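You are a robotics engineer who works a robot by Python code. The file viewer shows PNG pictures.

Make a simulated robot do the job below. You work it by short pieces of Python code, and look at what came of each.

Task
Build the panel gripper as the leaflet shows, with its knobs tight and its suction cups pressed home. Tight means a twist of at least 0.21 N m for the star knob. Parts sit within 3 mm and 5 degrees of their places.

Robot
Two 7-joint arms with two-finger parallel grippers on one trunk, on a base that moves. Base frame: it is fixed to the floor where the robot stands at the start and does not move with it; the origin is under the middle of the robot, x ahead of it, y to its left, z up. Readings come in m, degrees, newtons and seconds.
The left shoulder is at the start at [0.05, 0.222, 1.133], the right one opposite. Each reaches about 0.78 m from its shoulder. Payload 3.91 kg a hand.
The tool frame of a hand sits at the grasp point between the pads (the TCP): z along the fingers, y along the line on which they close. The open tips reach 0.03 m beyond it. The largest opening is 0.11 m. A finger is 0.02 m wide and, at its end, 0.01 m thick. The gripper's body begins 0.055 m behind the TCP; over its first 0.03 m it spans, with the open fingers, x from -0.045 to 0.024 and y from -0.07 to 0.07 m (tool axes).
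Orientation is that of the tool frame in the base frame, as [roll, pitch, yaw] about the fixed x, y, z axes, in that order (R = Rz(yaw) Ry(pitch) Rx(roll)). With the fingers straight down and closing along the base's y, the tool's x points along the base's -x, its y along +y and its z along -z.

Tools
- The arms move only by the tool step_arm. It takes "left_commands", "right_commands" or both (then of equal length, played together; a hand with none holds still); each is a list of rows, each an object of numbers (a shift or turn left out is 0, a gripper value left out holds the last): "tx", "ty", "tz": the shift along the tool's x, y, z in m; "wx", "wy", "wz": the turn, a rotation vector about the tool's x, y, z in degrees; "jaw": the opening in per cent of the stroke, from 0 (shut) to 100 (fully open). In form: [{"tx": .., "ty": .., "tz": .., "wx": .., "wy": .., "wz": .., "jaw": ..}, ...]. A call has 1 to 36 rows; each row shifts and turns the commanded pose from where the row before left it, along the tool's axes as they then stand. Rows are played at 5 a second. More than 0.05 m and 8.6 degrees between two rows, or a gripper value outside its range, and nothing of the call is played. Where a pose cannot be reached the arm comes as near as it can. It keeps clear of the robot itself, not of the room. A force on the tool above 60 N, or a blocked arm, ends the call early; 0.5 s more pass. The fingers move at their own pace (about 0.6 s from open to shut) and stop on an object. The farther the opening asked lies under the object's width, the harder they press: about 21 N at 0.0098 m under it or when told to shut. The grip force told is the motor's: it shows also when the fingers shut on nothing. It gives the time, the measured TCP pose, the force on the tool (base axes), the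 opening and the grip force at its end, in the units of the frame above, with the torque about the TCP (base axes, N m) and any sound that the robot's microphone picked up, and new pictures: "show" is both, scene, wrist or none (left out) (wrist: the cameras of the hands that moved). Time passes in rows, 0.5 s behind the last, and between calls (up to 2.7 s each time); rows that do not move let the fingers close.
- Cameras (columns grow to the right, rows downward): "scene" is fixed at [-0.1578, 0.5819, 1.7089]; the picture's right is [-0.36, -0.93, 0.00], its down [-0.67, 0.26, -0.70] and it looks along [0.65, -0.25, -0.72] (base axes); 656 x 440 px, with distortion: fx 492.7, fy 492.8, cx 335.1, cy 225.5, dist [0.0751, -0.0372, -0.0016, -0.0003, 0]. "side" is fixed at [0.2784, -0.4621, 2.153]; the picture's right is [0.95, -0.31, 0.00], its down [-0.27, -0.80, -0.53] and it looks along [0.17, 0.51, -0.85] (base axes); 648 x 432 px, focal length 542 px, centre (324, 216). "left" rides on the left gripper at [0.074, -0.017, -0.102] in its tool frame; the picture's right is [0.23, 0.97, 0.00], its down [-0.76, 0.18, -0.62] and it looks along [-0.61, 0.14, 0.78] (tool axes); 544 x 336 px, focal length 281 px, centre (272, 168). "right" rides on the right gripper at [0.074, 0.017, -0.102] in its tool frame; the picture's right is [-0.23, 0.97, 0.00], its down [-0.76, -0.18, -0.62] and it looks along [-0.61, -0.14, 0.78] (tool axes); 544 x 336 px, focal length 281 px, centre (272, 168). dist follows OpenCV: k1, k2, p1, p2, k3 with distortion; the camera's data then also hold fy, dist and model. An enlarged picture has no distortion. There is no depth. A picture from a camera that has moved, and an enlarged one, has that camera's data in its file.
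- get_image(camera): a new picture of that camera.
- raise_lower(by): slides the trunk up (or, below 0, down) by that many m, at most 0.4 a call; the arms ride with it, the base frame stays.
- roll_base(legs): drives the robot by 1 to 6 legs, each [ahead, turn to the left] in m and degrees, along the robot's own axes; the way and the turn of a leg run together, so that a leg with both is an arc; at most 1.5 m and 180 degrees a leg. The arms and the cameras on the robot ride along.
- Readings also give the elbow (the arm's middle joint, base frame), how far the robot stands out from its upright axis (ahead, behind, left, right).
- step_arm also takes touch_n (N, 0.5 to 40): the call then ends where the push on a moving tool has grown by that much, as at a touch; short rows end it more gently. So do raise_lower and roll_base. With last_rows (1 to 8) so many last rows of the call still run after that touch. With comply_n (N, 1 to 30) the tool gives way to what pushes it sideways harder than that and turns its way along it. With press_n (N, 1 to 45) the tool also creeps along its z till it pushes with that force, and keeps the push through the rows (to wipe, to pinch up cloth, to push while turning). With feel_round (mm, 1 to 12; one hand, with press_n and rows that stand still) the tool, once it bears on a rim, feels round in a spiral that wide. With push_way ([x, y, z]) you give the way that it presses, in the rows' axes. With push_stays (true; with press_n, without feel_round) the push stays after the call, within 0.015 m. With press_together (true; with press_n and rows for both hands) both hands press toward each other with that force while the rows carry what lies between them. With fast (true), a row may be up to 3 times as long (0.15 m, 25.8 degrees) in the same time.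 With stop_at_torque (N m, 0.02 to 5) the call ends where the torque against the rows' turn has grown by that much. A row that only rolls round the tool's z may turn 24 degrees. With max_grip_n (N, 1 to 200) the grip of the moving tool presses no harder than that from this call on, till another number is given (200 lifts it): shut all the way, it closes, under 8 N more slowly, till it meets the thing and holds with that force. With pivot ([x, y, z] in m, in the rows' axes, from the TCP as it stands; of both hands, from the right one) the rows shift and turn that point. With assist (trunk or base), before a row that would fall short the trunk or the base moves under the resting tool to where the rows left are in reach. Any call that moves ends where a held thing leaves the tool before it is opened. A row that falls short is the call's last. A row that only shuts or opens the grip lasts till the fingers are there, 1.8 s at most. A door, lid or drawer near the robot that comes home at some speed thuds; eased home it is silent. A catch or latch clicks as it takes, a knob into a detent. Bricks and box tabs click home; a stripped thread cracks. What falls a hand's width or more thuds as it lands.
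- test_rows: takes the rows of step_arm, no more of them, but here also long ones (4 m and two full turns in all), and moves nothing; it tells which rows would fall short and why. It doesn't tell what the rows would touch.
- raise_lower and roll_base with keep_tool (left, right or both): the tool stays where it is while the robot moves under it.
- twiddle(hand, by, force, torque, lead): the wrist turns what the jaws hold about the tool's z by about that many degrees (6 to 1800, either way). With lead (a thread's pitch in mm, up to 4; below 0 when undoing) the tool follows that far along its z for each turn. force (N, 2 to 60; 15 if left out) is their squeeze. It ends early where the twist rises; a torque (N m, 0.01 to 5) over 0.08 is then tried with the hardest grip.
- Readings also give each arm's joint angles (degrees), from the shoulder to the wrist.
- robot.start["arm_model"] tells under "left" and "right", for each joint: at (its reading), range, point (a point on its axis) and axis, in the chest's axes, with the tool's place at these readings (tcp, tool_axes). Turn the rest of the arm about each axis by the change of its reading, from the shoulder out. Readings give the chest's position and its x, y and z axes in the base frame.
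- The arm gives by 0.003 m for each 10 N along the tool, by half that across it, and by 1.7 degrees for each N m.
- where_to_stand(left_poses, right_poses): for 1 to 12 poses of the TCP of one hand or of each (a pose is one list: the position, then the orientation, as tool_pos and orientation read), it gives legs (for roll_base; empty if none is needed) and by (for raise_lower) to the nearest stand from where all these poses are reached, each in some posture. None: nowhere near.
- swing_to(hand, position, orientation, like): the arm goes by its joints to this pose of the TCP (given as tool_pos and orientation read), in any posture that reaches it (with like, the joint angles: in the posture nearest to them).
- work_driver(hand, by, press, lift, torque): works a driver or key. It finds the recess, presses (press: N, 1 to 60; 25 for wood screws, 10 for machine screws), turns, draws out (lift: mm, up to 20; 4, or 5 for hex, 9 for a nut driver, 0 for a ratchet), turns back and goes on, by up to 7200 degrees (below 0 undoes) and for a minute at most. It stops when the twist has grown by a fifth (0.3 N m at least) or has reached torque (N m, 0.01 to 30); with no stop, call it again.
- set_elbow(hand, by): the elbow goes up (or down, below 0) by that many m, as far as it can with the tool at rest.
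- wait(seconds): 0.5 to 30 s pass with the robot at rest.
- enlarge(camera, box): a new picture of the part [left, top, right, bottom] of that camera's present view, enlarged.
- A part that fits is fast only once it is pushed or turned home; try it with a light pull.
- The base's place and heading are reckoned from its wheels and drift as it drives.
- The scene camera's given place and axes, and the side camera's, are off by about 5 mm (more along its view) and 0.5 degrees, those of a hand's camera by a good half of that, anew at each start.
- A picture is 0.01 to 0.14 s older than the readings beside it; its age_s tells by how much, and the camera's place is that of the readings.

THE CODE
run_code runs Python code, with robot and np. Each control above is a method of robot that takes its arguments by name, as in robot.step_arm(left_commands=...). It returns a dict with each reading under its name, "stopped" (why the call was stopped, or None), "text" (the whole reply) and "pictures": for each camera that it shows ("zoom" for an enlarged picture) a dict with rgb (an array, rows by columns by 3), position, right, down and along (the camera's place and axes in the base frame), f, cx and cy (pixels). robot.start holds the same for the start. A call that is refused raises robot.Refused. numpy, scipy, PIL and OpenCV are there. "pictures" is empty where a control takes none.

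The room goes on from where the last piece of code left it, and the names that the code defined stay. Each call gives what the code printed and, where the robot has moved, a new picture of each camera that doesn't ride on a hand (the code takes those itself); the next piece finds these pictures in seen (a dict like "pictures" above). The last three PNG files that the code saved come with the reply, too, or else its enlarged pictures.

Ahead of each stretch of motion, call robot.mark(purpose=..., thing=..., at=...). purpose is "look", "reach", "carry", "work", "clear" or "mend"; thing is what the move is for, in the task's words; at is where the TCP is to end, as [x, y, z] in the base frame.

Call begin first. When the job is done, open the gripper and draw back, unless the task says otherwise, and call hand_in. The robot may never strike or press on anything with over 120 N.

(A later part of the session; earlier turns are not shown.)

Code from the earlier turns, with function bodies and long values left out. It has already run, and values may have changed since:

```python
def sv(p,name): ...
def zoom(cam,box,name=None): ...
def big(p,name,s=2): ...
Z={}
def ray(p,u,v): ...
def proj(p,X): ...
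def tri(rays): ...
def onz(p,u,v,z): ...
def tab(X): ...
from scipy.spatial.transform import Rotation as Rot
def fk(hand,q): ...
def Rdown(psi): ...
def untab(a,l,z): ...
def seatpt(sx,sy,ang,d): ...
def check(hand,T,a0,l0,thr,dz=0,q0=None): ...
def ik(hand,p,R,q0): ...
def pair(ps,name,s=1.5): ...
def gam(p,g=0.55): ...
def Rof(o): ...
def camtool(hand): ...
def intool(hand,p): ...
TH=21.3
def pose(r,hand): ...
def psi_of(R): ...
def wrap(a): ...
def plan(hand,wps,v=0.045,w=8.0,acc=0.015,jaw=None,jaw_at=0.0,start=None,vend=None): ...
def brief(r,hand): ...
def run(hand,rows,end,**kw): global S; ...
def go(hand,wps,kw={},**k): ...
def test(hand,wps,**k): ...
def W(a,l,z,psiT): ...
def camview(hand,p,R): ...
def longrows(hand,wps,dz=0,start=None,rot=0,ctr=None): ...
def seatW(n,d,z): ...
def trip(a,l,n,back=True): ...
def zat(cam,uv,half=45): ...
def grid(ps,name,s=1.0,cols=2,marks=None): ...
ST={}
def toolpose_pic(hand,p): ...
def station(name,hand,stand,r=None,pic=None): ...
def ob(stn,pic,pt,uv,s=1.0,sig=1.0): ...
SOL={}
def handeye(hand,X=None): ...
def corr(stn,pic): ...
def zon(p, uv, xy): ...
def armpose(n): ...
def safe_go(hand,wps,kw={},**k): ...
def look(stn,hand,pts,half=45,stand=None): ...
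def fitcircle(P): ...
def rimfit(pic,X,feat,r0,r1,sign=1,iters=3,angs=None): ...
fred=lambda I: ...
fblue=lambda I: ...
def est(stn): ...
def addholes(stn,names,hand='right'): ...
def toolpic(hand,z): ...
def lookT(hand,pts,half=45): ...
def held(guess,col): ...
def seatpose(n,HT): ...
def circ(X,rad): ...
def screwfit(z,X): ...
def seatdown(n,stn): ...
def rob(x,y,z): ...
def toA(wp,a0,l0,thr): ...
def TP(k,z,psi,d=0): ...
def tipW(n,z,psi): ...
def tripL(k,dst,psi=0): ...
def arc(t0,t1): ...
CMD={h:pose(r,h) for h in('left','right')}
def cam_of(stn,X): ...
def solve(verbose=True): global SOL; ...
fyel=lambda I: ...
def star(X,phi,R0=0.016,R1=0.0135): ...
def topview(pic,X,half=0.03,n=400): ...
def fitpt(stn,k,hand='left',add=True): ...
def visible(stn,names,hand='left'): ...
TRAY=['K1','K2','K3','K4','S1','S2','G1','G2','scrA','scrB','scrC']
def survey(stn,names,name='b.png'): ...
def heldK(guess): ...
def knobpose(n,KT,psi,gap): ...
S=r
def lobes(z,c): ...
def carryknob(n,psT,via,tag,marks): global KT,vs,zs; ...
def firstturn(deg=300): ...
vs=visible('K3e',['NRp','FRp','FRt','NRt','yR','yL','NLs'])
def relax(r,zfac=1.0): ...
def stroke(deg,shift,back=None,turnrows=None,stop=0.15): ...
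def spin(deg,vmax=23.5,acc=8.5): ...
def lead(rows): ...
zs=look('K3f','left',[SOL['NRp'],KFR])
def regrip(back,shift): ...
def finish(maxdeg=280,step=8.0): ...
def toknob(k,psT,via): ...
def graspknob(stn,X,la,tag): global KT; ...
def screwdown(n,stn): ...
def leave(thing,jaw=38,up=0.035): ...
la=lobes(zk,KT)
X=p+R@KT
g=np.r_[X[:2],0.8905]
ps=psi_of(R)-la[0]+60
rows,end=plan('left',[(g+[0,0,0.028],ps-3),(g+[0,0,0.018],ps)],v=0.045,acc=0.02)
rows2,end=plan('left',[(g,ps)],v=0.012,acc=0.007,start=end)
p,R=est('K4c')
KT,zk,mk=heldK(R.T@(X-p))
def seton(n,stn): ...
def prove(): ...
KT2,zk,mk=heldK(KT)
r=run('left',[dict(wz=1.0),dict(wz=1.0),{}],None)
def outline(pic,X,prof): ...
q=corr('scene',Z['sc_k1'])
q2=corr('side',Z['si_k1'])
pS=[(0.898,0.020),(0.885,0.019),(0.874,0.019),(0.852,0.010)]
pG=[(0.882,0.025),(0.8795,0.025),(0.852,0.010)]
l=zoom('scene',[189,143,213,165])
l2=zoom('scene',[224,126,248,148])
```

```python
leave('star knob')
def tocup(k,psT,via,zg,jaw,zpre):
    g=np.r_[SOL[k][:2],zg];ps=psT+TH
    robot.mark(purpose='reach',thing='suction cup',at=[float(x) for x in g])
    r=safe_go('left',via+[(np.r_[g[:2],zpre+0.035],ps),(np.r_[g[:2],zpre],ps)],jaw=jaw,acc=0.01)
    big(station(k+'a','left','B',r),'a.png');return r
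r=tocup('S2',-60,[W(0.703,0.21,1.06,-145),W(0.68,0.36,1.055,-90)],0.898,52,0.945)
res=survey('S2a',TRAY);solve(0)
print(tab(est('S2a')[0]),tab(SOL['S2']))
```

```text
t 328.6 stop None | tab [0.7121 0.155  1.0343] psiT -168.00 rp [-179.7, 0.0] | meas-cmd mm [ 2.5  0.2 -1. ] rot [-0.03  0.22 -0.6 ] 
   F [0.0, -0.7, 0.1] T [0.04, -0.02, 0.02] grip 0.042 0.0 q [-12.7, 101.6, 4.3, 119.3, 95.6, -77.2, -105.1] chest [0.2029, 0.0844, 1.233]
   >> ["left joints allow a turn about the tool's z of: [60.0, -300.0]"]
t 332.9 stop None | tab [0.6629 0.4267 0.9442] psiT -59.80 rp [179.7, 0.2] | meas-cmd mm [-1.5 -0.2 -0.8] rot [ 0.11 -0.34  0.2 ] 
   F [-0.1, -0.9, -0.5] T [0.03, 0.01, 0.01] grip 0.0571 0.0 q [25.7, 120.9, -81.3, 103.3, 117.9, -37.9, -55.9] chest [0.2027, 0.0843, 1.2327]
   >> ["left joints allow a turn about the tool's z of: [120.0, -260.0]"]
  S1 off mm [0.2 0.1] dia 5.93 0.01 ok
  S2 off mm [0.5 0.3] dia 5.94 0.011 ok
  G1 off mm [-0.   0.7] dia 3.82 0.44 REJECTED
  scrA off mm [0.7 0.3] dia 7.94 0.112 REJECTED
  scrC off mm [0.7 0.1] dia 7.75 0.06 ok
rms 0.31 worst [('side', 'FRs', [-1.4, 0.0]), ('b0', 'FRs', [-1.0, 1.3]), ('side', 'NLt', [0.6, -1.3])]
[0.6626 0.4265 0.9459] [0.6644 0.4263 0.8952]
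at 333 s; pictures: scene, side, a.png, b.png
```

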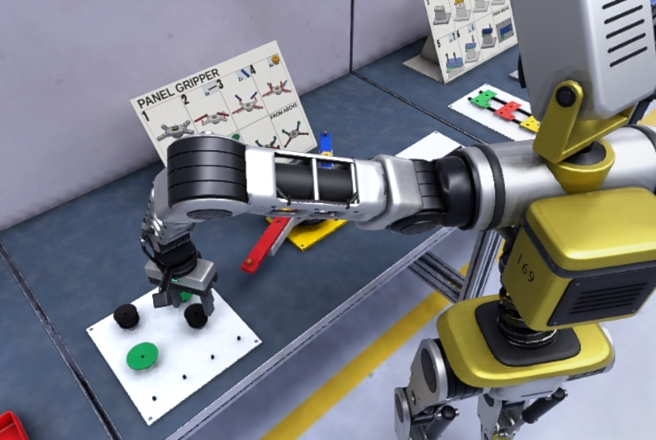

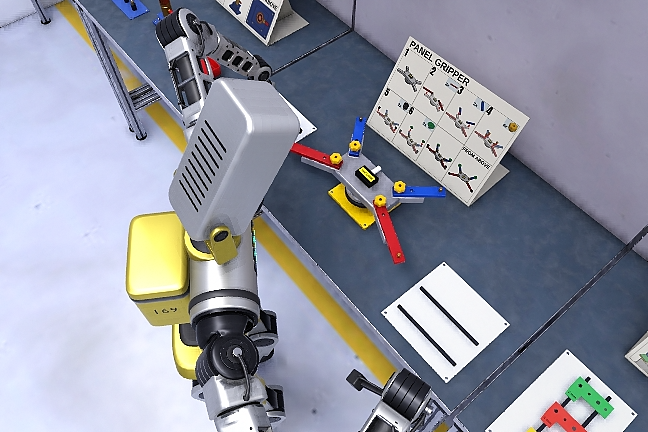

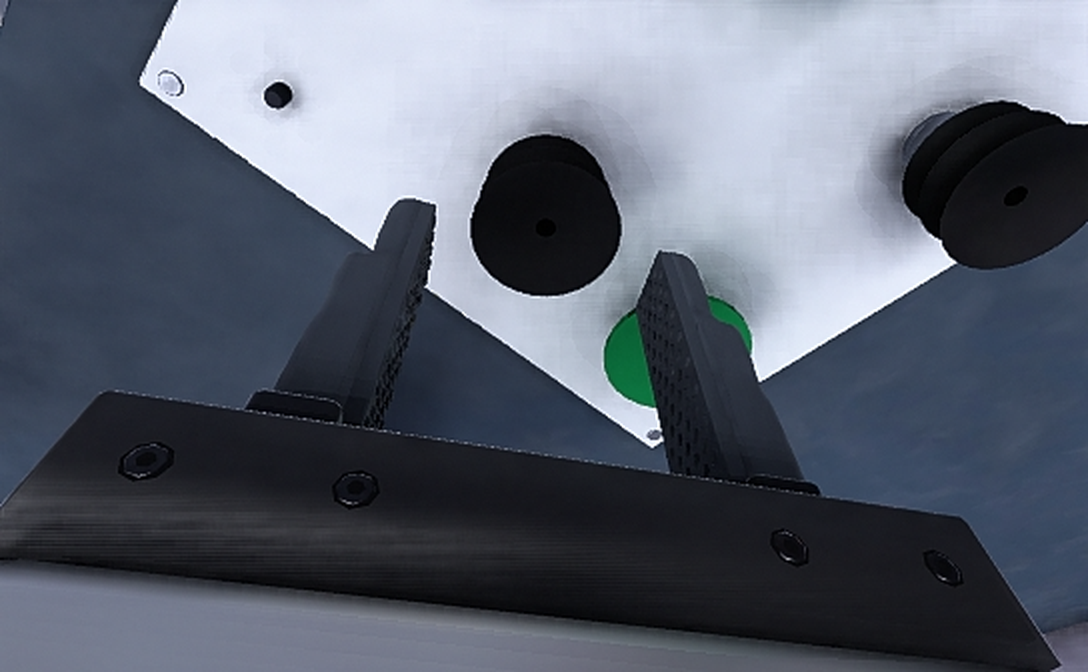

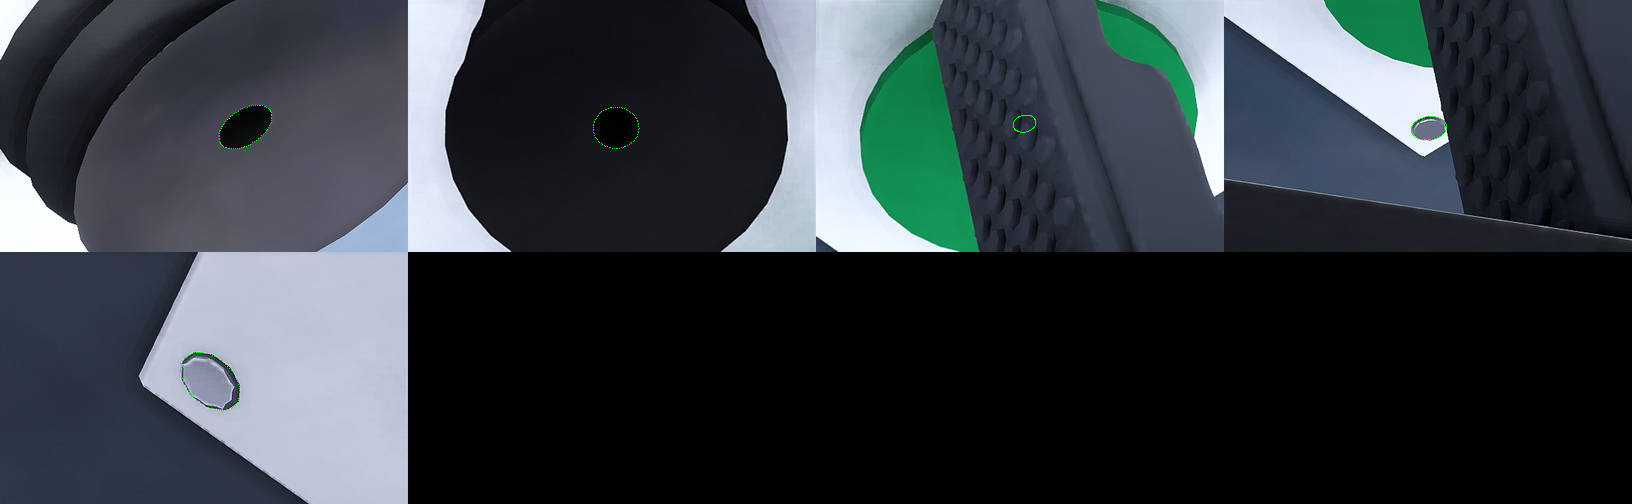

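```python
def heldC(guess,col):
    z=lookT('left',[guess],half=45)[0]
    c,rad,e,ring=rimfit(z,guess,(lambda I:I[...,1]) if col=='G' else (lambda I:I.mean(2)),0.0005,0.006);print(' held',c,round(rad*2000,2),round(e,3))
    zw=lookT('left',[guess+[0,0,0.01]],half=135)[0]
    return c,zw
def graspcup(k,stn,zg,wmin):
    global CT,CW0,CH
    p,R=est(stn);CMD['left']=(p,R);X=SOL[k].copy();g=np.r_[X[:2],zg];ps=psi_of(R)
    rows,end=plan('left',[(np.r_[g[:2],(p[2]*2+zg)/3],ps),(g,ps)],v=0.015,acc=0.007)
    r=run('left',rows+[{},{'jaw':0},{}],end)
    TRAY.remove(k);station(k+'c','left','B',r);survey(k+'c',TRAY,'d.png');solve(0)
    p,R=est(k+'c');CMD['left']=(p,R)
    CT,CW0=heldC(R.T@(X-p),k[0]);CH=X[2]-0.8527
    print('tilt',np.degrees(Rot.from_matrix(R@Rdown(psi_of(R)).T).as_rotvec()),'CH',CH)
    assert r['left_grip_width']>wmin
def cuppose(n,psi,gap):
    R=Rdown(psi);return SOL[n+'t']-R@(CT+[0,0,CH])+[0,0,gap]
def carrycup(n,psT,via,tag,marks,col):
    global CT,zs,vs
    p,R=CMD['left'];ps=psT+TH;t=cuppose(n,ps,0.036)
    robot.mark(purpose='carry',thing='suction cup',at=[float(x) for x in t-[0,0,0.047]])
    r=safe_go('left',[(p+[0,0,0.06],psi_of(R))]+via+[(t+[0,0,0.01],ps),(t,ps)],acc=0.012)
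    big(station(tag,'left','B',r),'a.png')
    CT,CW1=heldC(CT,col)
    vs=visible(tag,marks);print(vs);zs=look(tag,'left',[SOL[k] for k in vs])
    grid(zs+[gam(CW0),gam(CW1)],'b.png',1,cols=3,marks=[[proj(z,SOL[k])] for z,k in zip(zs,vs)])
graspcup('S2','S2a',0.900,0.035)
carrycup('NL',0,[W(0.66,0.405,1.04,-38)],'S2d',['NLt','NLp','FLp','FLt','yL','scrA','G1'],'S')
```

```text
t 335.1 stop None | tab [0.6645 0.4274 0.8991] psiT -59.80 rp [-179.7, 0.2] | meas-cmd mm [-0.3  1.1 -0.9] rot [-0.36  0.03  0.01] 
   F [0.9, -0.7, 0.2] T [0.02, 0.01, 0.0] grip 0.0421 20.8 q [24.9, 114.9, -83.5, 99.6, 116.4, -34.7, -55.0] chest [0.2011, 0.0851, 1.2244]
   >> ["left joints allow a turn about the tool's z of: [120.0, -260.0]"]
  G1 off mm [0.1 0.1] dia 2.6 0.234 REJECTED
  scrC off mm [-0.5  0.2] dia 7.83 0.06 ok
rms 0.31 worst [('side', 'FRs', [-1.4, 0.0]), ('b0', 'FRs', [-1.0, 1.3]), ('side', 'NLt', [0.6, -1.3])]
 held [0.0001 0.0001 0.0049] 5.91 0.011
tilt [-0.3001  0.0971 -0.0003] CH 0.04248248300825419
t 338.4 stop None | tab [0.6461 0.2996 1.0542] psiT 0.10 rp [-180.0, -0.2] | meas-cmd mm [ 2.  -1.2 -2.2] rot [-0.07  0.19  0.1 ] 
   F [0.1, 0.4, -0.2] T [0.01, 0.02, -0.04] grip 0.0421 21.1 q [23.4, 137.9, -55.7, 126.8, 119.1, -50.5, 25.9] chest [0.2011, 0.0851, 1.2249]
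   >> ["left joints allow a turn about the tool's z of: [210.0, -160.0]"]
 held [0.     0.0001 0.0049] 5.91 0.01
['NLt', 'NLp', 'yL', 'scrA', 'G1']
at 338 s; pictures: scene, side, d.png, a.png, b.png
```

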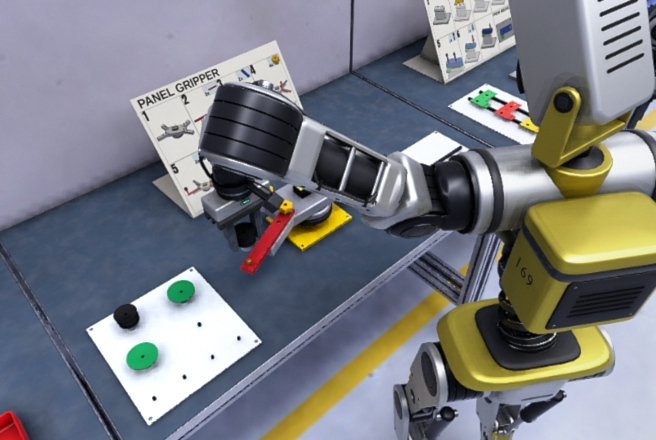

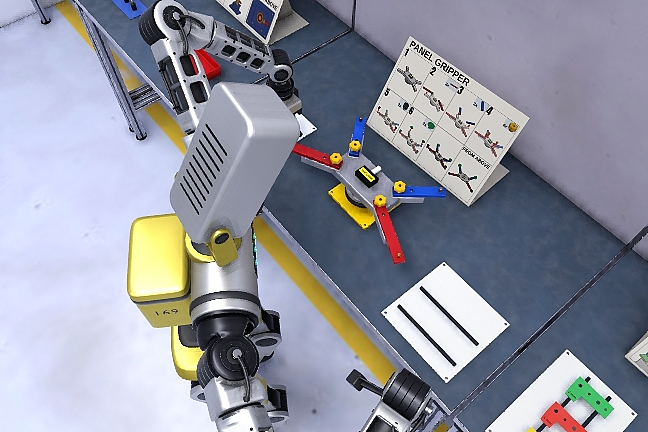

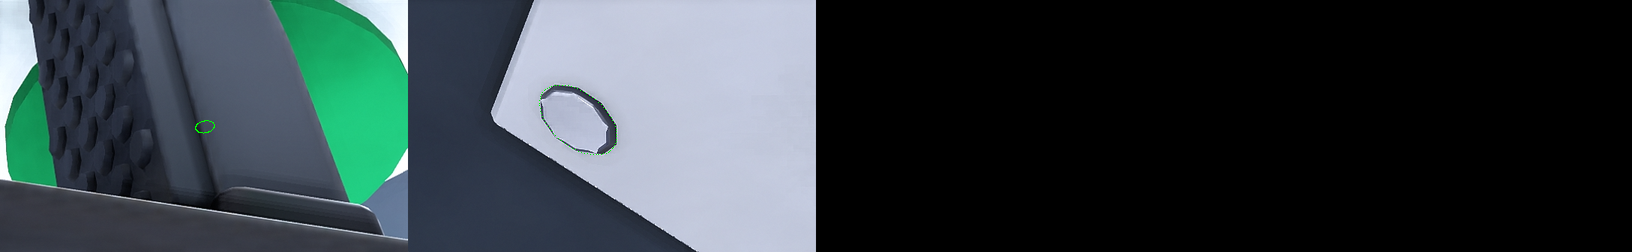

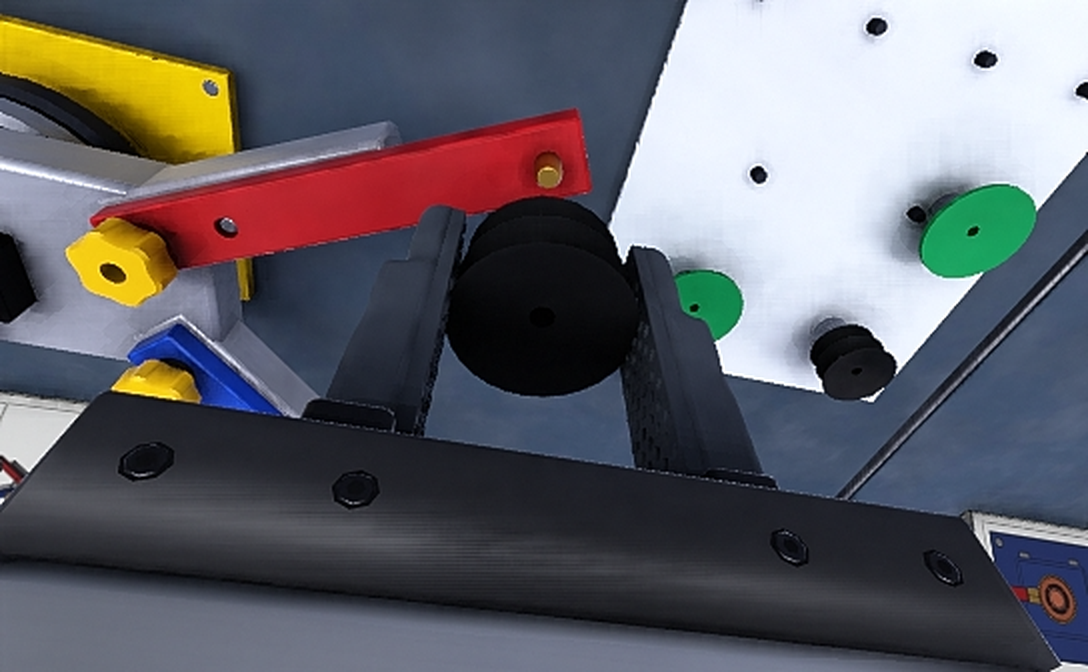

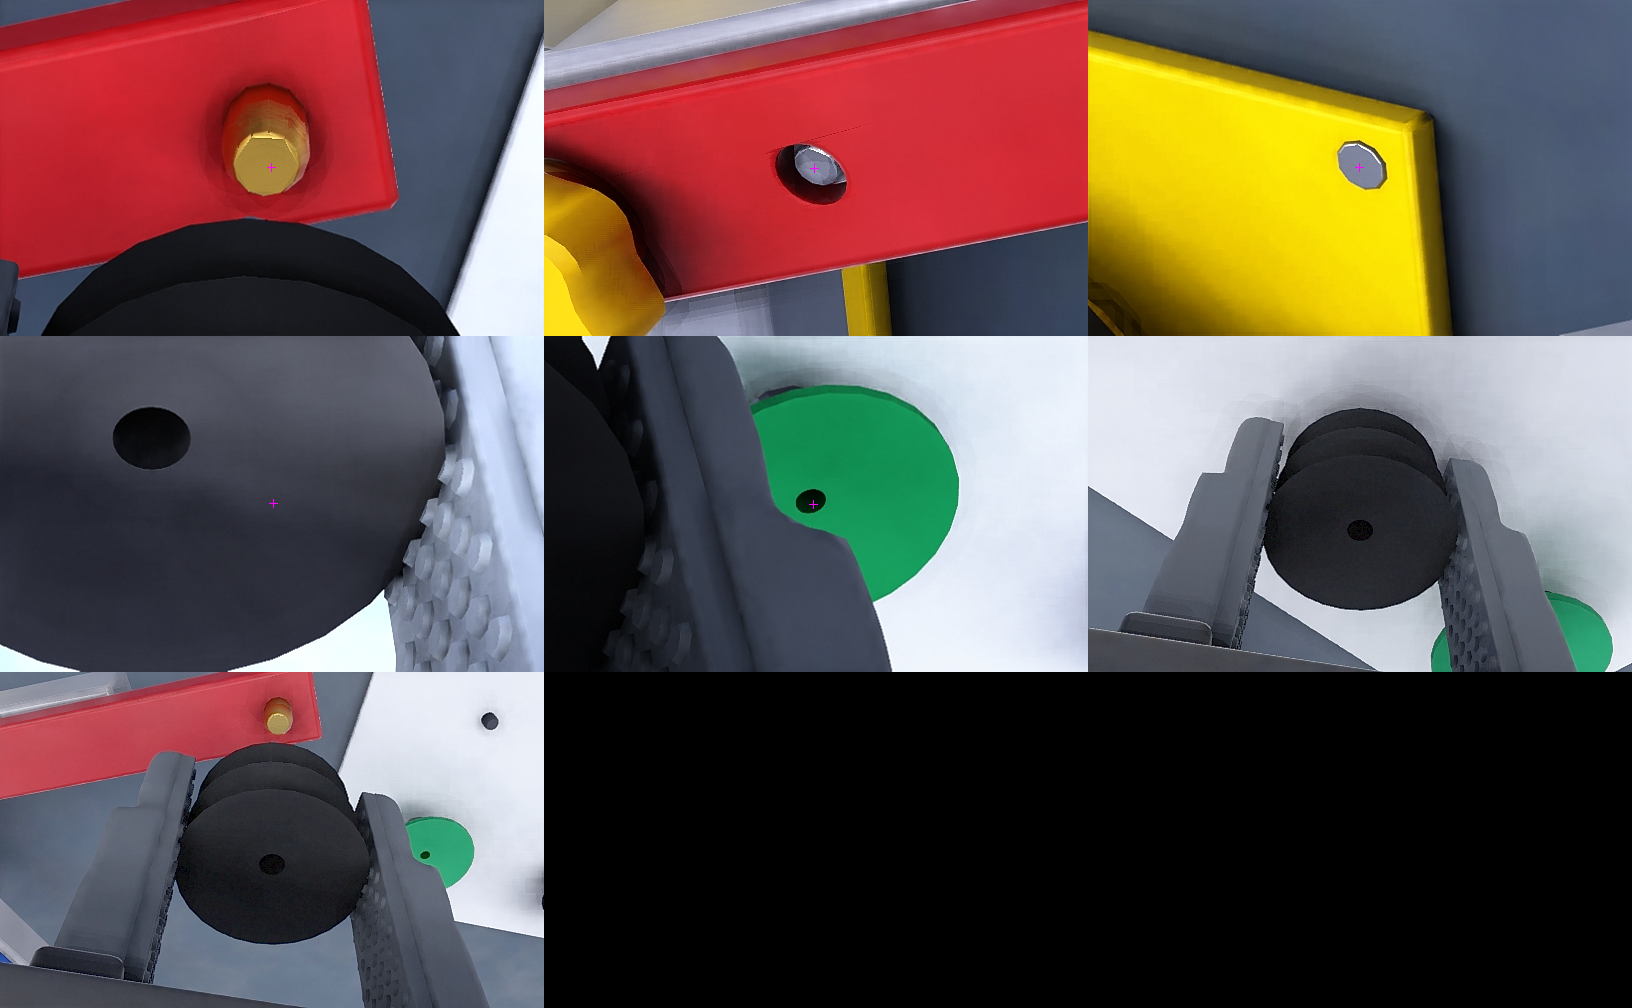

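```python
ob('S2d',zs[0],'NLt',(265.5,166),1,1.5);ob('S2d',zs[1],'NLp',(272,167),1,2.5);ob('S2d',zs[2],'yL',(273.5,165),1,1.3)
survey('S2d',TRAY,'d.png')
def cupon(n,stn):
    global T0
    solve(0);p,R=est(stn);CMD['left']=(p,R)
    ps=psi_of(R);t=cuppose(n,ps,0);T0=t;print('corr',(t-p)*1000,'pin top',SOL[n+'t'][2])
    rows,end=plan('left',[(t+[0,0,0.015],ps),(t+[0,0,0.003],ps)],v=0.012,acc=0.006)
    r=run('left',rows,end)
    rows,end=plan('left',[(t-[0,0,0.012],ps)],v=0.0025,acc=0.0025)
    r=run('left',rows,end,touch_n=5)
    sunk=(t[2]-r['left_tool_pos'][2])*1000;print('sunk',sunk)
    return r,sunk
r,sunk=cupon('NL','S2d')
big(station('S2e','left','B',r),'a.png')
c,w=heldC(CT,'S')
zz=zat('scene',(248,255),54);grid([gam(w),gam(zz,0.8)],'b.png',1.25)
```

```text
S1 off mm [ 0.1 -1.4] dia 5.91 0.028 ok
  G1 off mm [-0.2 -0.9] dia 5.89 0.029 ok
  G2 off mm [ 0.2 -1.1] dia 5.88 0.021 ok
  scrA off mm [-0.4 -0.5] dia 5.56 0.611 REJECTED
  scrB off mm [ 0.1 -1.2] dia 7.37 0.277 REJECTED
rms 0.31 worst [('side', 'FRs', [-1.4, 0.0]), ('b0', 'FRs', [-1.0, 1.3]), ('side', 'NLt', [1.2, -1.0])]
corr [ -1.1586   1.2229 -36.0805] pin top 0.9726324723869261
t 339.6 stop None | tab [0.6439 0.3017 1.0216] psiT 0.20 rp [179.8, 0.2] | meas-cmd mm [-1.1  0.2 -1.5] rot [ 0.26 -0.11  0.12] 
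   F [-1.0, 0.1, -0.2] T [0.0, 0.01, 0.0] grip 0.0421 20.8 q [23.5, 133.1, -59.6, 127.4, 111.0, -47.1, 31.0] chest [0.2011, 0.0851, 1.2243]
   >> ["left joints allow a turn about the tool's z of: [210.0, -170.0]"]
t 341.8 stop stopped in row 7 (left hand): the force on the tool changed by as much as was asked; the commanded pose now lies on the row's line, as far along as the tool got | tab [0.6451 0.3004 1.0084] psiT 0.10 rp [-179.9, 0.4] | meas-cmd mm [ 0.5 -0.6  0.3] rot [ 0.05 -0.41  0.02] 
   F [0.5, -1.0, 0.1] T [-0.03, 0.0, 0.02] grip 0.0421 21.0 q [22.3, 131.3, -60.6, 127.2, 108.9, -45.0, 32.5] chest [0.2011, 0.085, 1.2243]
   >> ["left joints allow a turn about the tool's z of: [210.0, -170.0]", "stopped in row 7 (left hand): the force on the tool changed by as much as was asked; the commanded pose now lies on the row's line, as far along as the tool got"]
sunk 11.652710172271874
 held [0.     0.0001 0.0049] 5.92 0.01
at 342 s; pictures: scene, side, d.png, a.png, b.png
```

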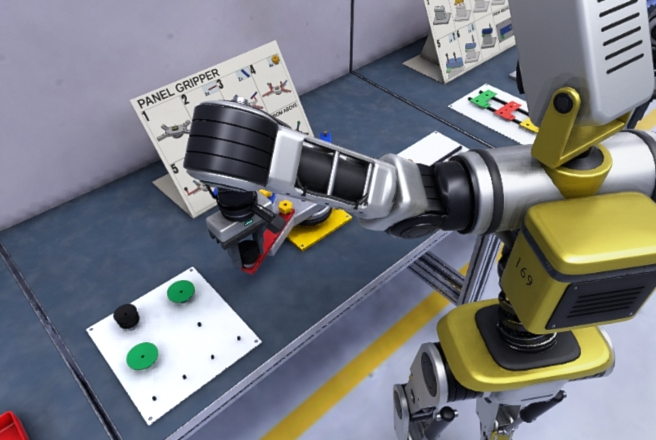

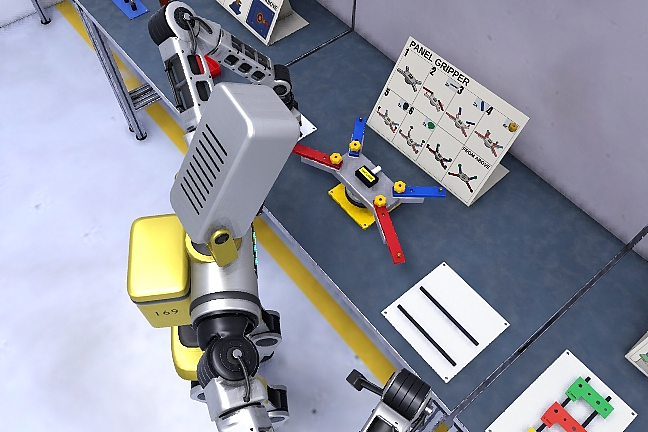

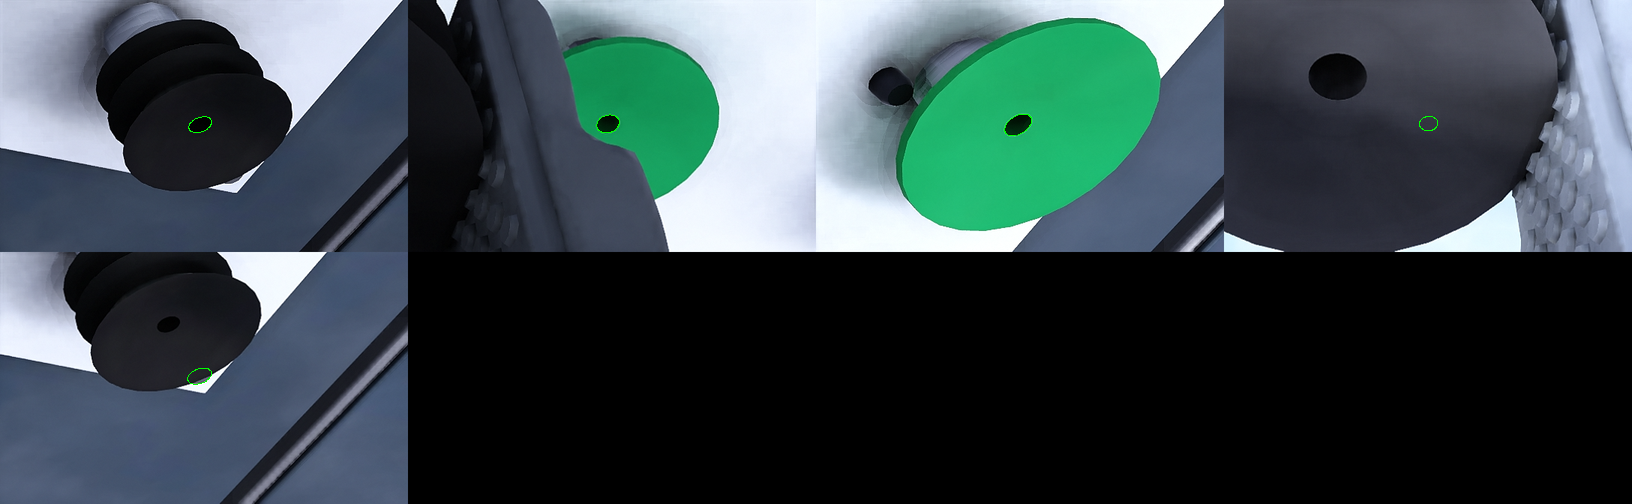

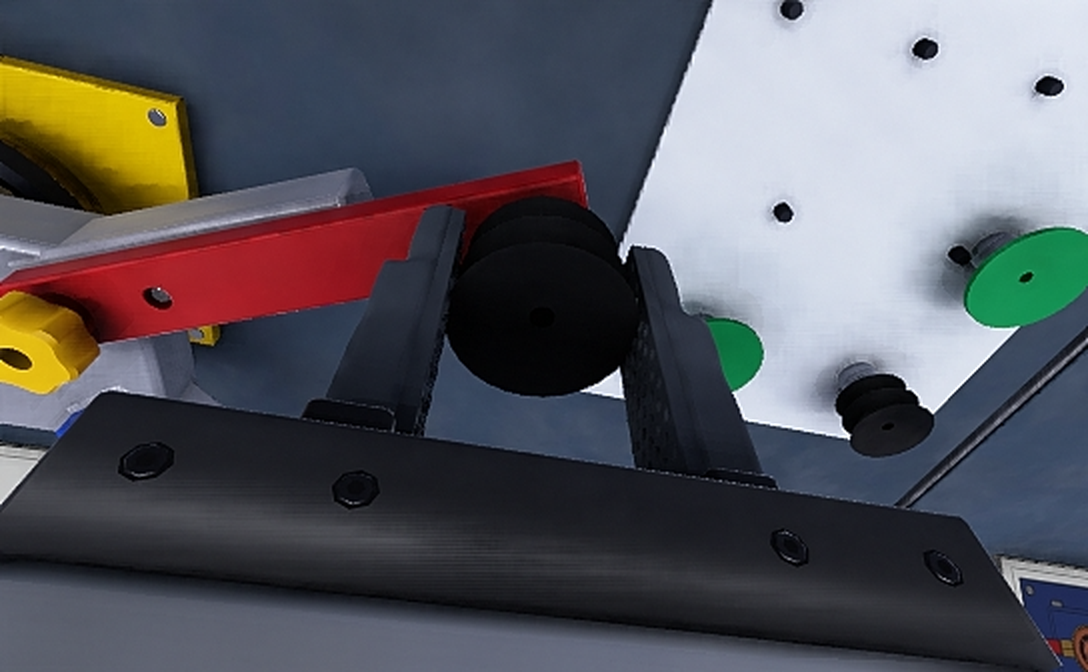

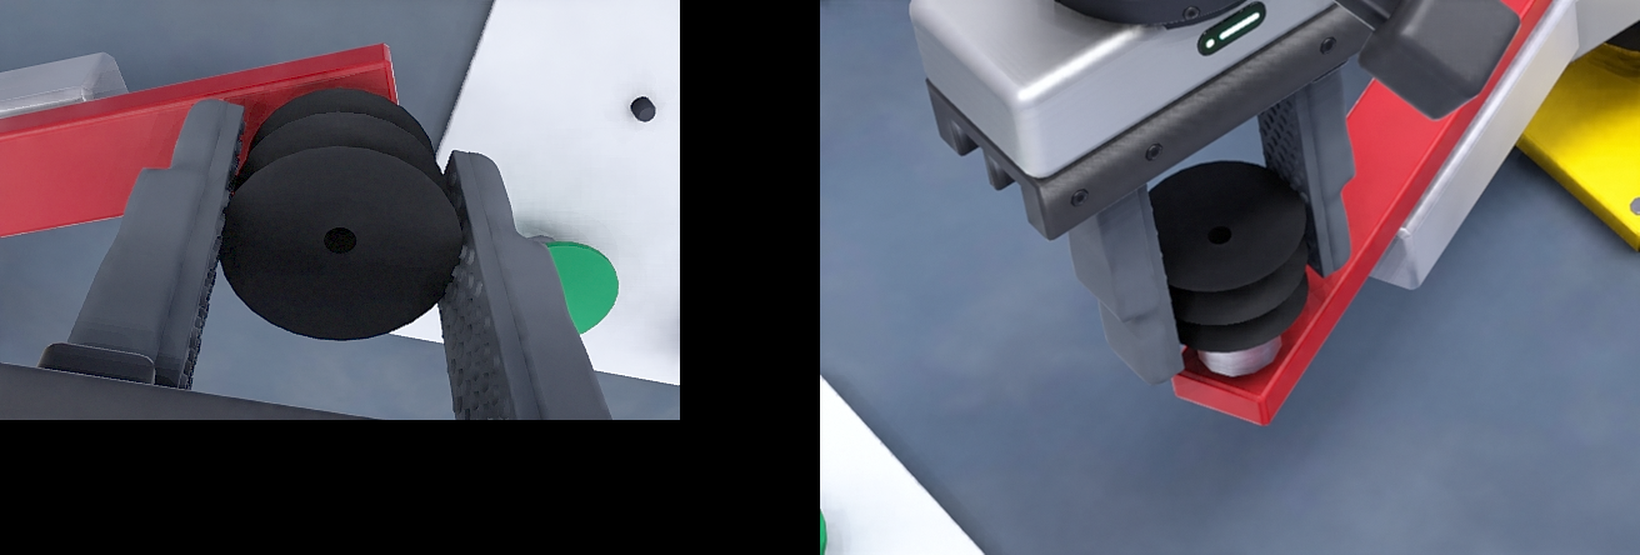

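```python
survey('S2e',['S1','G2'],'d.png')
z=look('S2e','left',[SOL['yL']])[0];c,rad,e,ring=rimfit(z,SOL['yL'],lambda I:I[...,0]+I[...,1]-2*I[...,2],0.0015,0.006);print(rad,e,c-SOL['yL'])
if e<0.1: ob('S2e',z,'yL',proj(z,c),1,2)
solve(0);p,R=est('S2e');print('stem bottom z',(p+R@(CT+[0,0,CH]))[2],'pin in tool',R.T@(SOL['NLt']-p))
robot.mark(purpose='work',thing='suction cup',at=[float(x) for x in p-[0,0,0.001]])
r=run('left',[dict(tz=0.0015)]*5+[{},{}],None)
big(station('S2f','left','B',r),'a.png')
c,w=heldC(CT,'S')
zz=zat('scene',(248,255),54);grid([gam(w),gam(zz,0.8)],'b.png',1.25)
print([tab(a) for a,b in ST['S2f']['samples']])
```

```text
S1 off mm [ 0.9 -0.2] dia 5.98 0.029 ok
  G2 off mm [ 0.7 -0.4] dia 5.91 0.031 ok
0.003894153951689197 0.06785141945846347 [ 0.0011 -0.0006  0.    ]
rms 0.31 worst [('side', 'FRs', [-1.4, 0.0]), ('b0', 'FRs', [-1.0, 1.3]), ('side', 'NLt', [1.3, -1.0])]
stem bottom z 0.9625541115491829 pin in tool [-0.0008 -0.0001  0.0373]
t 343.2 stop None | tab [0.6441 0.3016 1.0076] psiT 0.10 rp [-179.8, 0.5] | meas-cmd mm [-1.4  0.8 -0.8] rot [-0.06 -0.13 -0.  ] 
   F [-1.0, -2.6, 18.2] T [-0.24, -0.08, 0.01] grip 0.0421 21.0 q [22.3, 130.8, -60.9, 126.8, 108.8, -44.7, 32.2] chest [0.2013, 0.0846, 1.2228]
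   >> ["left joints allow a turn about the tool's z of: [210.0, -180.0]", 'heard: snap']
 held [0.0001 0.0001 0.0049] 5.9 0.011
[array([0.6443, 0.3008, 1.0089]), array([0.6441, 0.3016, 1.0076])]
at 343 s; pictures: scene, side, d.png, a.png, b.png
```

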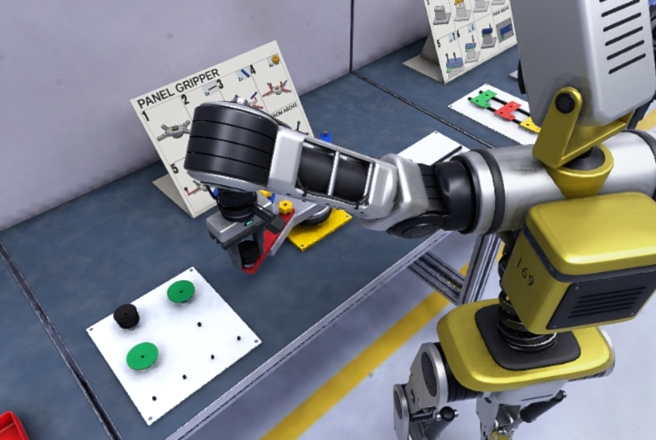

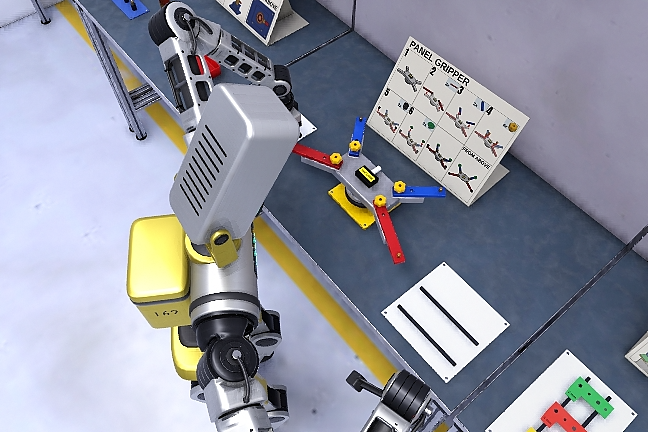

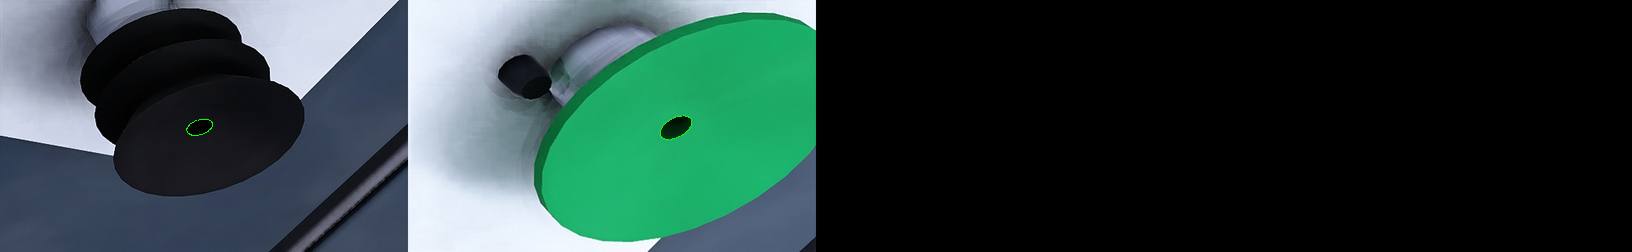

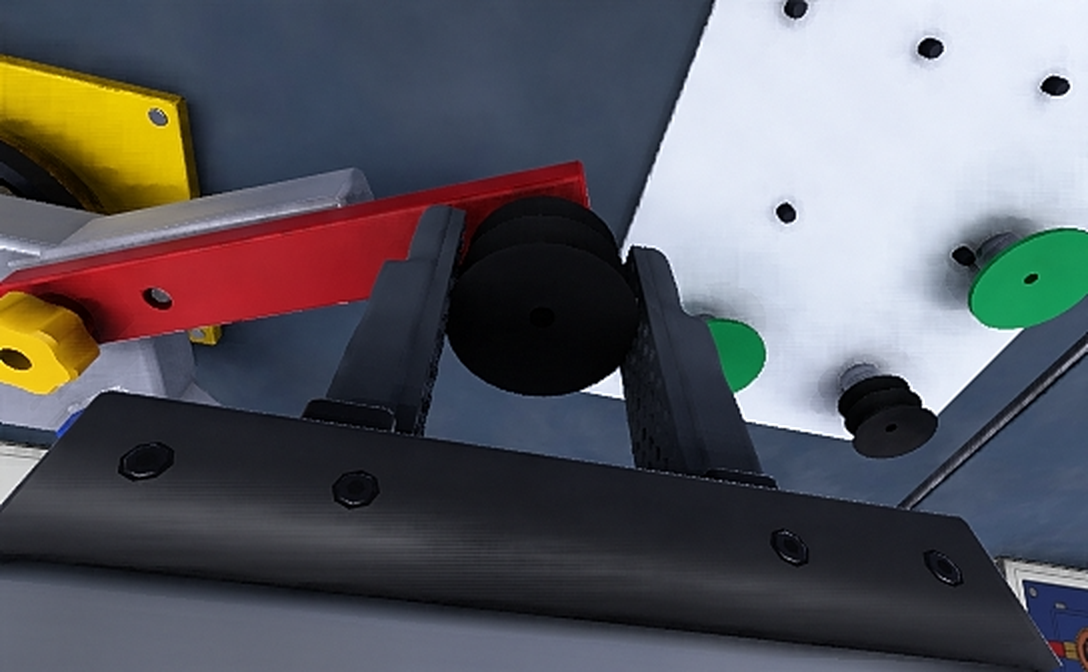

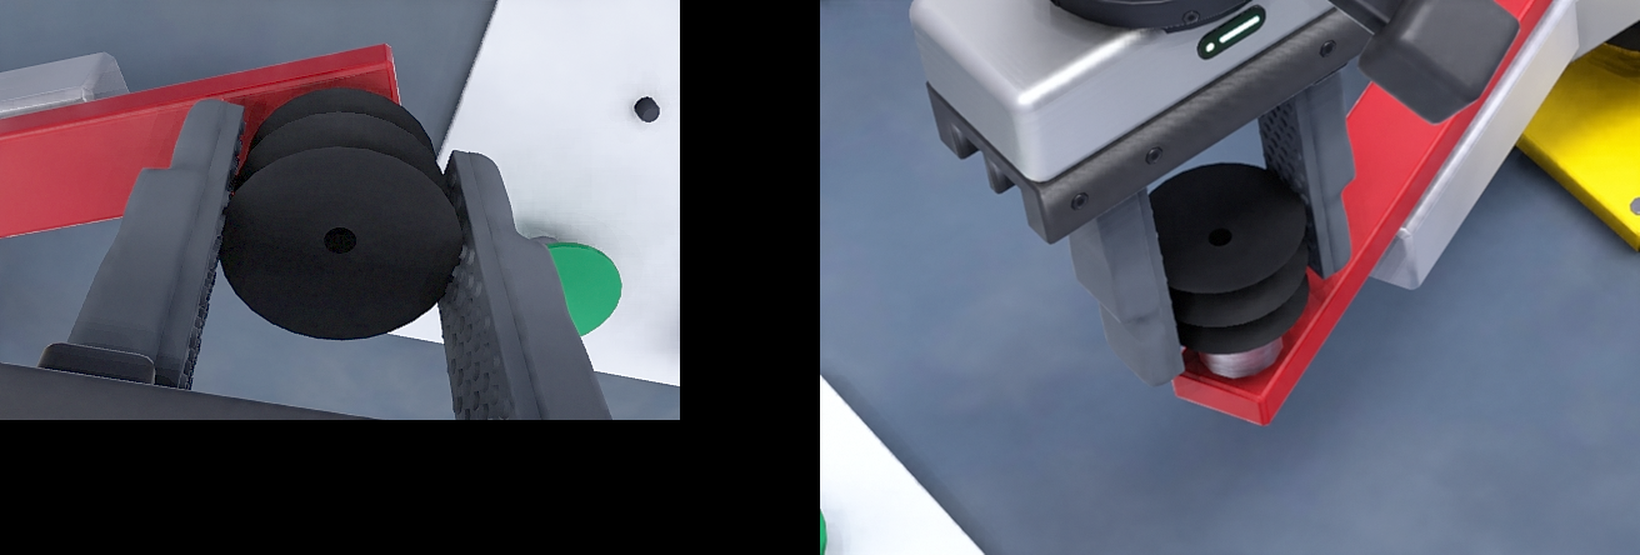

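```python
def pull():
    F=S['left_wrist_force'][2];d=F*0.00035+0.0014
    r=run('left',[dict(tz=-d*0.45),dict(tz=-d*0.35),dict(tz=-d*0.2),{},{}],None)
    return r['left_wrist_force'][2]
print(pull())
```

```text
t 344.3 stop None | tab [0.6441 0.3017 1.0077] psiT 0.10 rp [-179.8, 0.2] | meas-cmd mm [0.  0.1 0.1] rot [-0.11  0.28  0.  ] 
   F [2.0, -2.0, -2.8] T [-0.07, -0.09, 0.04] grip 0.0421 21.2 q [22.4, 131.0, -60.8, 127.0, 109.0, -45.0, 32.2] chest [0.202, 0.0849, 1.2236]
   >> ["left joints allow a turn about the tool's z of: [210.0, -170.0]"]
-2.8
at 344 s; pictures: scene, side
```

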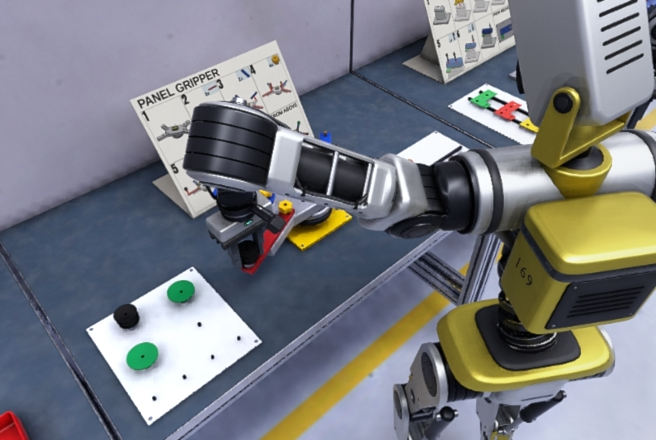

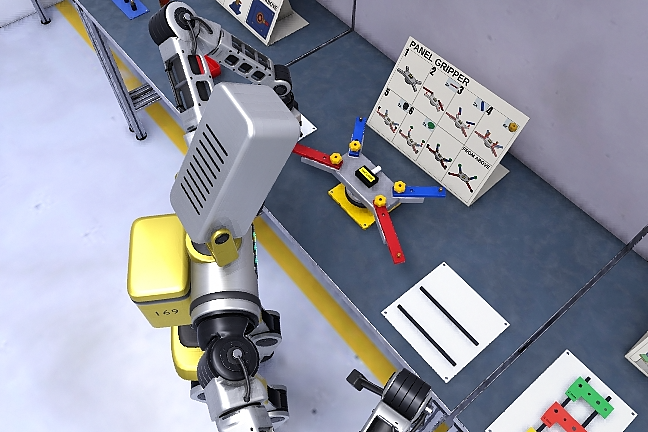

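```python
leave('suction cup',jaw=52,up=0.045)
r=tocup('S1',0,[W(0.675,0.37,1.058,0),W(0.74,0.495,1.02,0)],0.900,52,0.945)
res=survey('S1a',TRAY);solve(0)
print(tab(est('S1a')[0]),tab(SOL['S1']))
```

```text
t 345.8 stop None | tab [0.6455 0.3041 1.0547] psiT 0.10 rp [-179.8, 0.3] | meas-cmd mm [0.6 2.6 2. ] rot [ 0.04 -0.09  0.  ] 
   F [-0.5, -1.2, 0.4] T [-0.02, 0.01, -0.05] grip 0.0568 0.0 q [27.3, 136.5, -57.5, 126.8, 116.5, -52.7, 27.0] chest [0.2018, 0.085, 1.2237]
   >> ["left joints allow a turn about the tool's z of: [200.0, -160.0]"]
t 348.5 stop None | tab [0.7533 0.5252 0.9445] psiT 0.10 rp [179.8, -0.1] | meas-cmd mm [-2.2 -0.4 -0.5] rot [0.15 0.17 0.1 ] 
   F [0.4, -0.1, 0.0] T [0.01, -0.01, 0.02] grip 0.0568 0.1 q [34.7, 103.4, -79.1, 60.8, 124.8, -60.2, -18.3] chest [0.2017, 0.085, 1.2237]
   >> ["left joints allow a turn about the tool's z of: [150.0, -200.0]"]
  S1 off mm [0.3 0.6] dia 5.97 0.011 ok
  G1 off mm [0.2 0.4] dia 5.94 0.011 ok
  scrA off mm [0.3 0.3] dia 7.87 0.078 ok
  scrB off mm [-1.3  0.4] dia 8.91 0.297 REJECTED
rms 0.30 worst [('side', 'FRs', [-1.4, 0.0]), ('b0', 'FRs', [-1.0, 1.3]), ('side', 'NLt', [1.3, -1.0])]
[0.7531 0.5246 0.9446] [0.7556 0.5248 0.8951]
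at 349 s; pictures: scene, side, a.png, b.png
```

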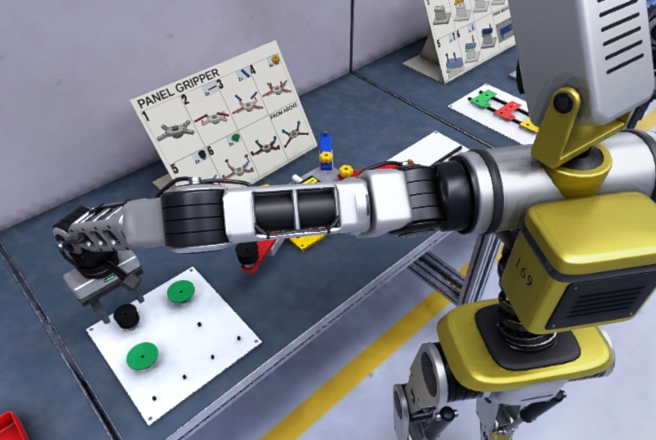

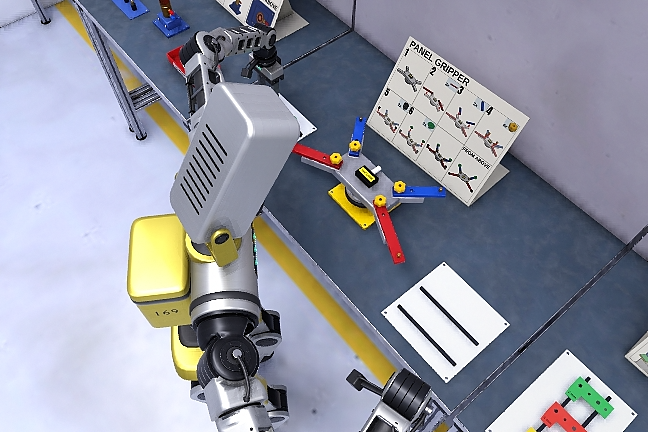

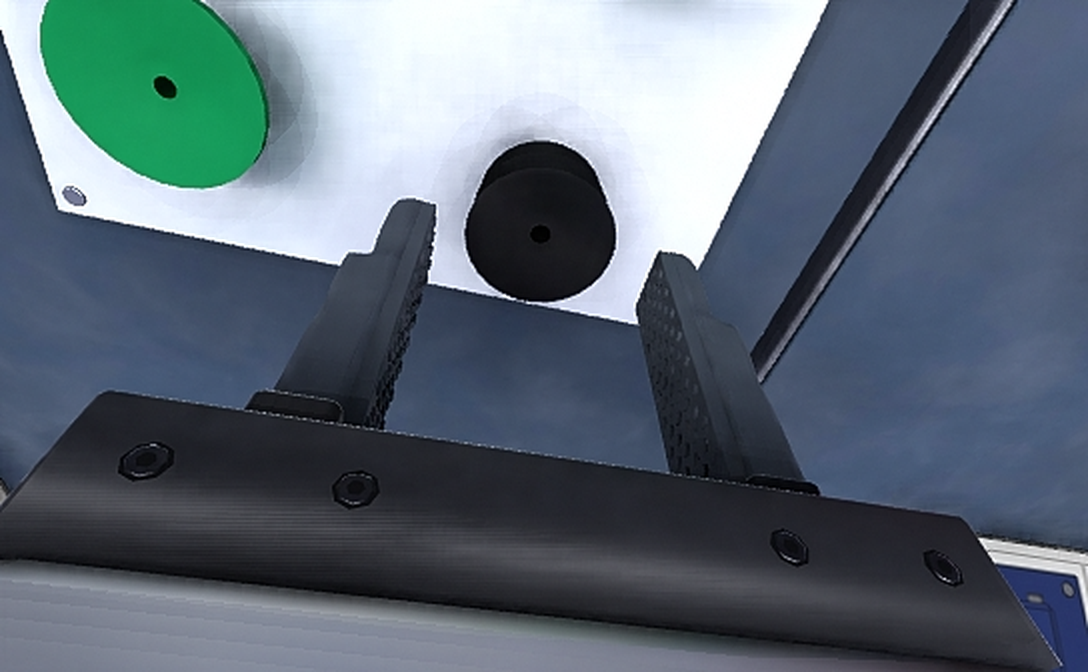

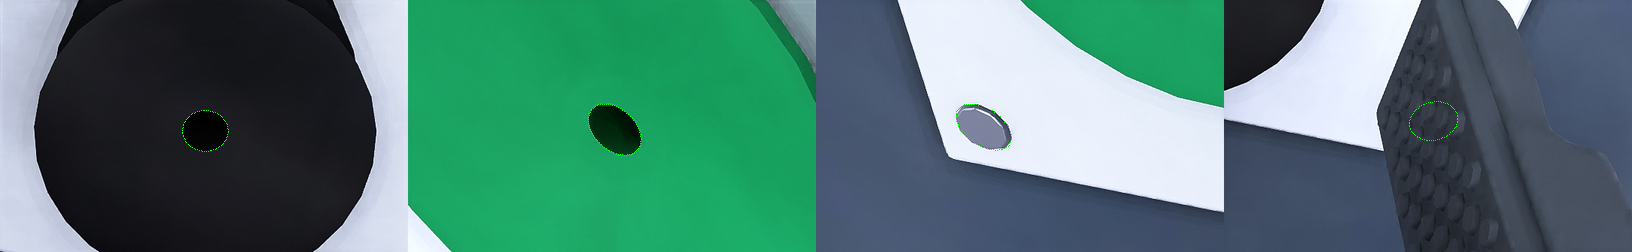

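```python
graspcup('S1','S1a',0.900,0.035)
carrycup('NR',-20,[W(0.75,0.45,1.05,-2),W(0.735,0.2,1.09,-10),W(0.675,-0.08,1.085,-18)],'S1d',['NRt','NRp','yR','scr1','scr3'],'S')
```

```text
t 350.8 stop None | tab [0.7567 0.5258 0.8992] psiT 0.10 rp [-179.9, 0.1] | meas-cmd mm [ 0.7  1.2 -0.8] rot [-0.06 -0.13  0.06] 
   F [0.1, 0.3, 0.1] T [0.01, -0.01, -0.03] grip 0.0427 21.1 q [34.0, 97.4, -83.4, 55.4, 128.6, -56.0, -21.2] chest [0.2017, 0.0851, 1.2237]
   >> ["left joints allow a turn about the tool's z of: [150.0, -190.0]"]
  G1 off mm [-0.8  1. ] dia 5.92 0.01 ok
  scrB off mm [ 1.5 -0.2] dia 5.16 0.64 REJECTED
rms 0.30 worst [('side', 'FRs', [-1.4, 0.0]), ('b0', 'FRs', [-1.0, 1.3]), ('side', 'NLt', [1.3, -1.0])]
 held [0.0007 0.0002 0.0055] 5.95 0.01
tilt [-0.0524  0.0002  0.    ] CH 0.04242726259448293
t 357.1 stop None | tab [ 0.6379 -0.1693  1.0537] psiT -20.20 rp [179.8, 0.1] | meas-cmd mm [ 0.2 -1.8 -3.3] rot [ 0.2 -0.1 -0.2] 
   F [-0.3, 0.7, 0.0] T [-0.04, 0.02, -0.04] grip 0.0427 21.7 q [87.6, 26.5, -83.6, 95.7, 88.2, -95.7, 81.3] chest [0.2019, 0.0858, 1.2253]
   >> ["left joints allow a turn about the tool's z of: [250.0, -90.0]"]
 held [0.0006 0.0002 0.0055] 5.95 0.01
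['NRt', 'NRp', 'yR', 'scr3']
at 357 s; pictures: scene, side, d.png, a.png, b.png
```

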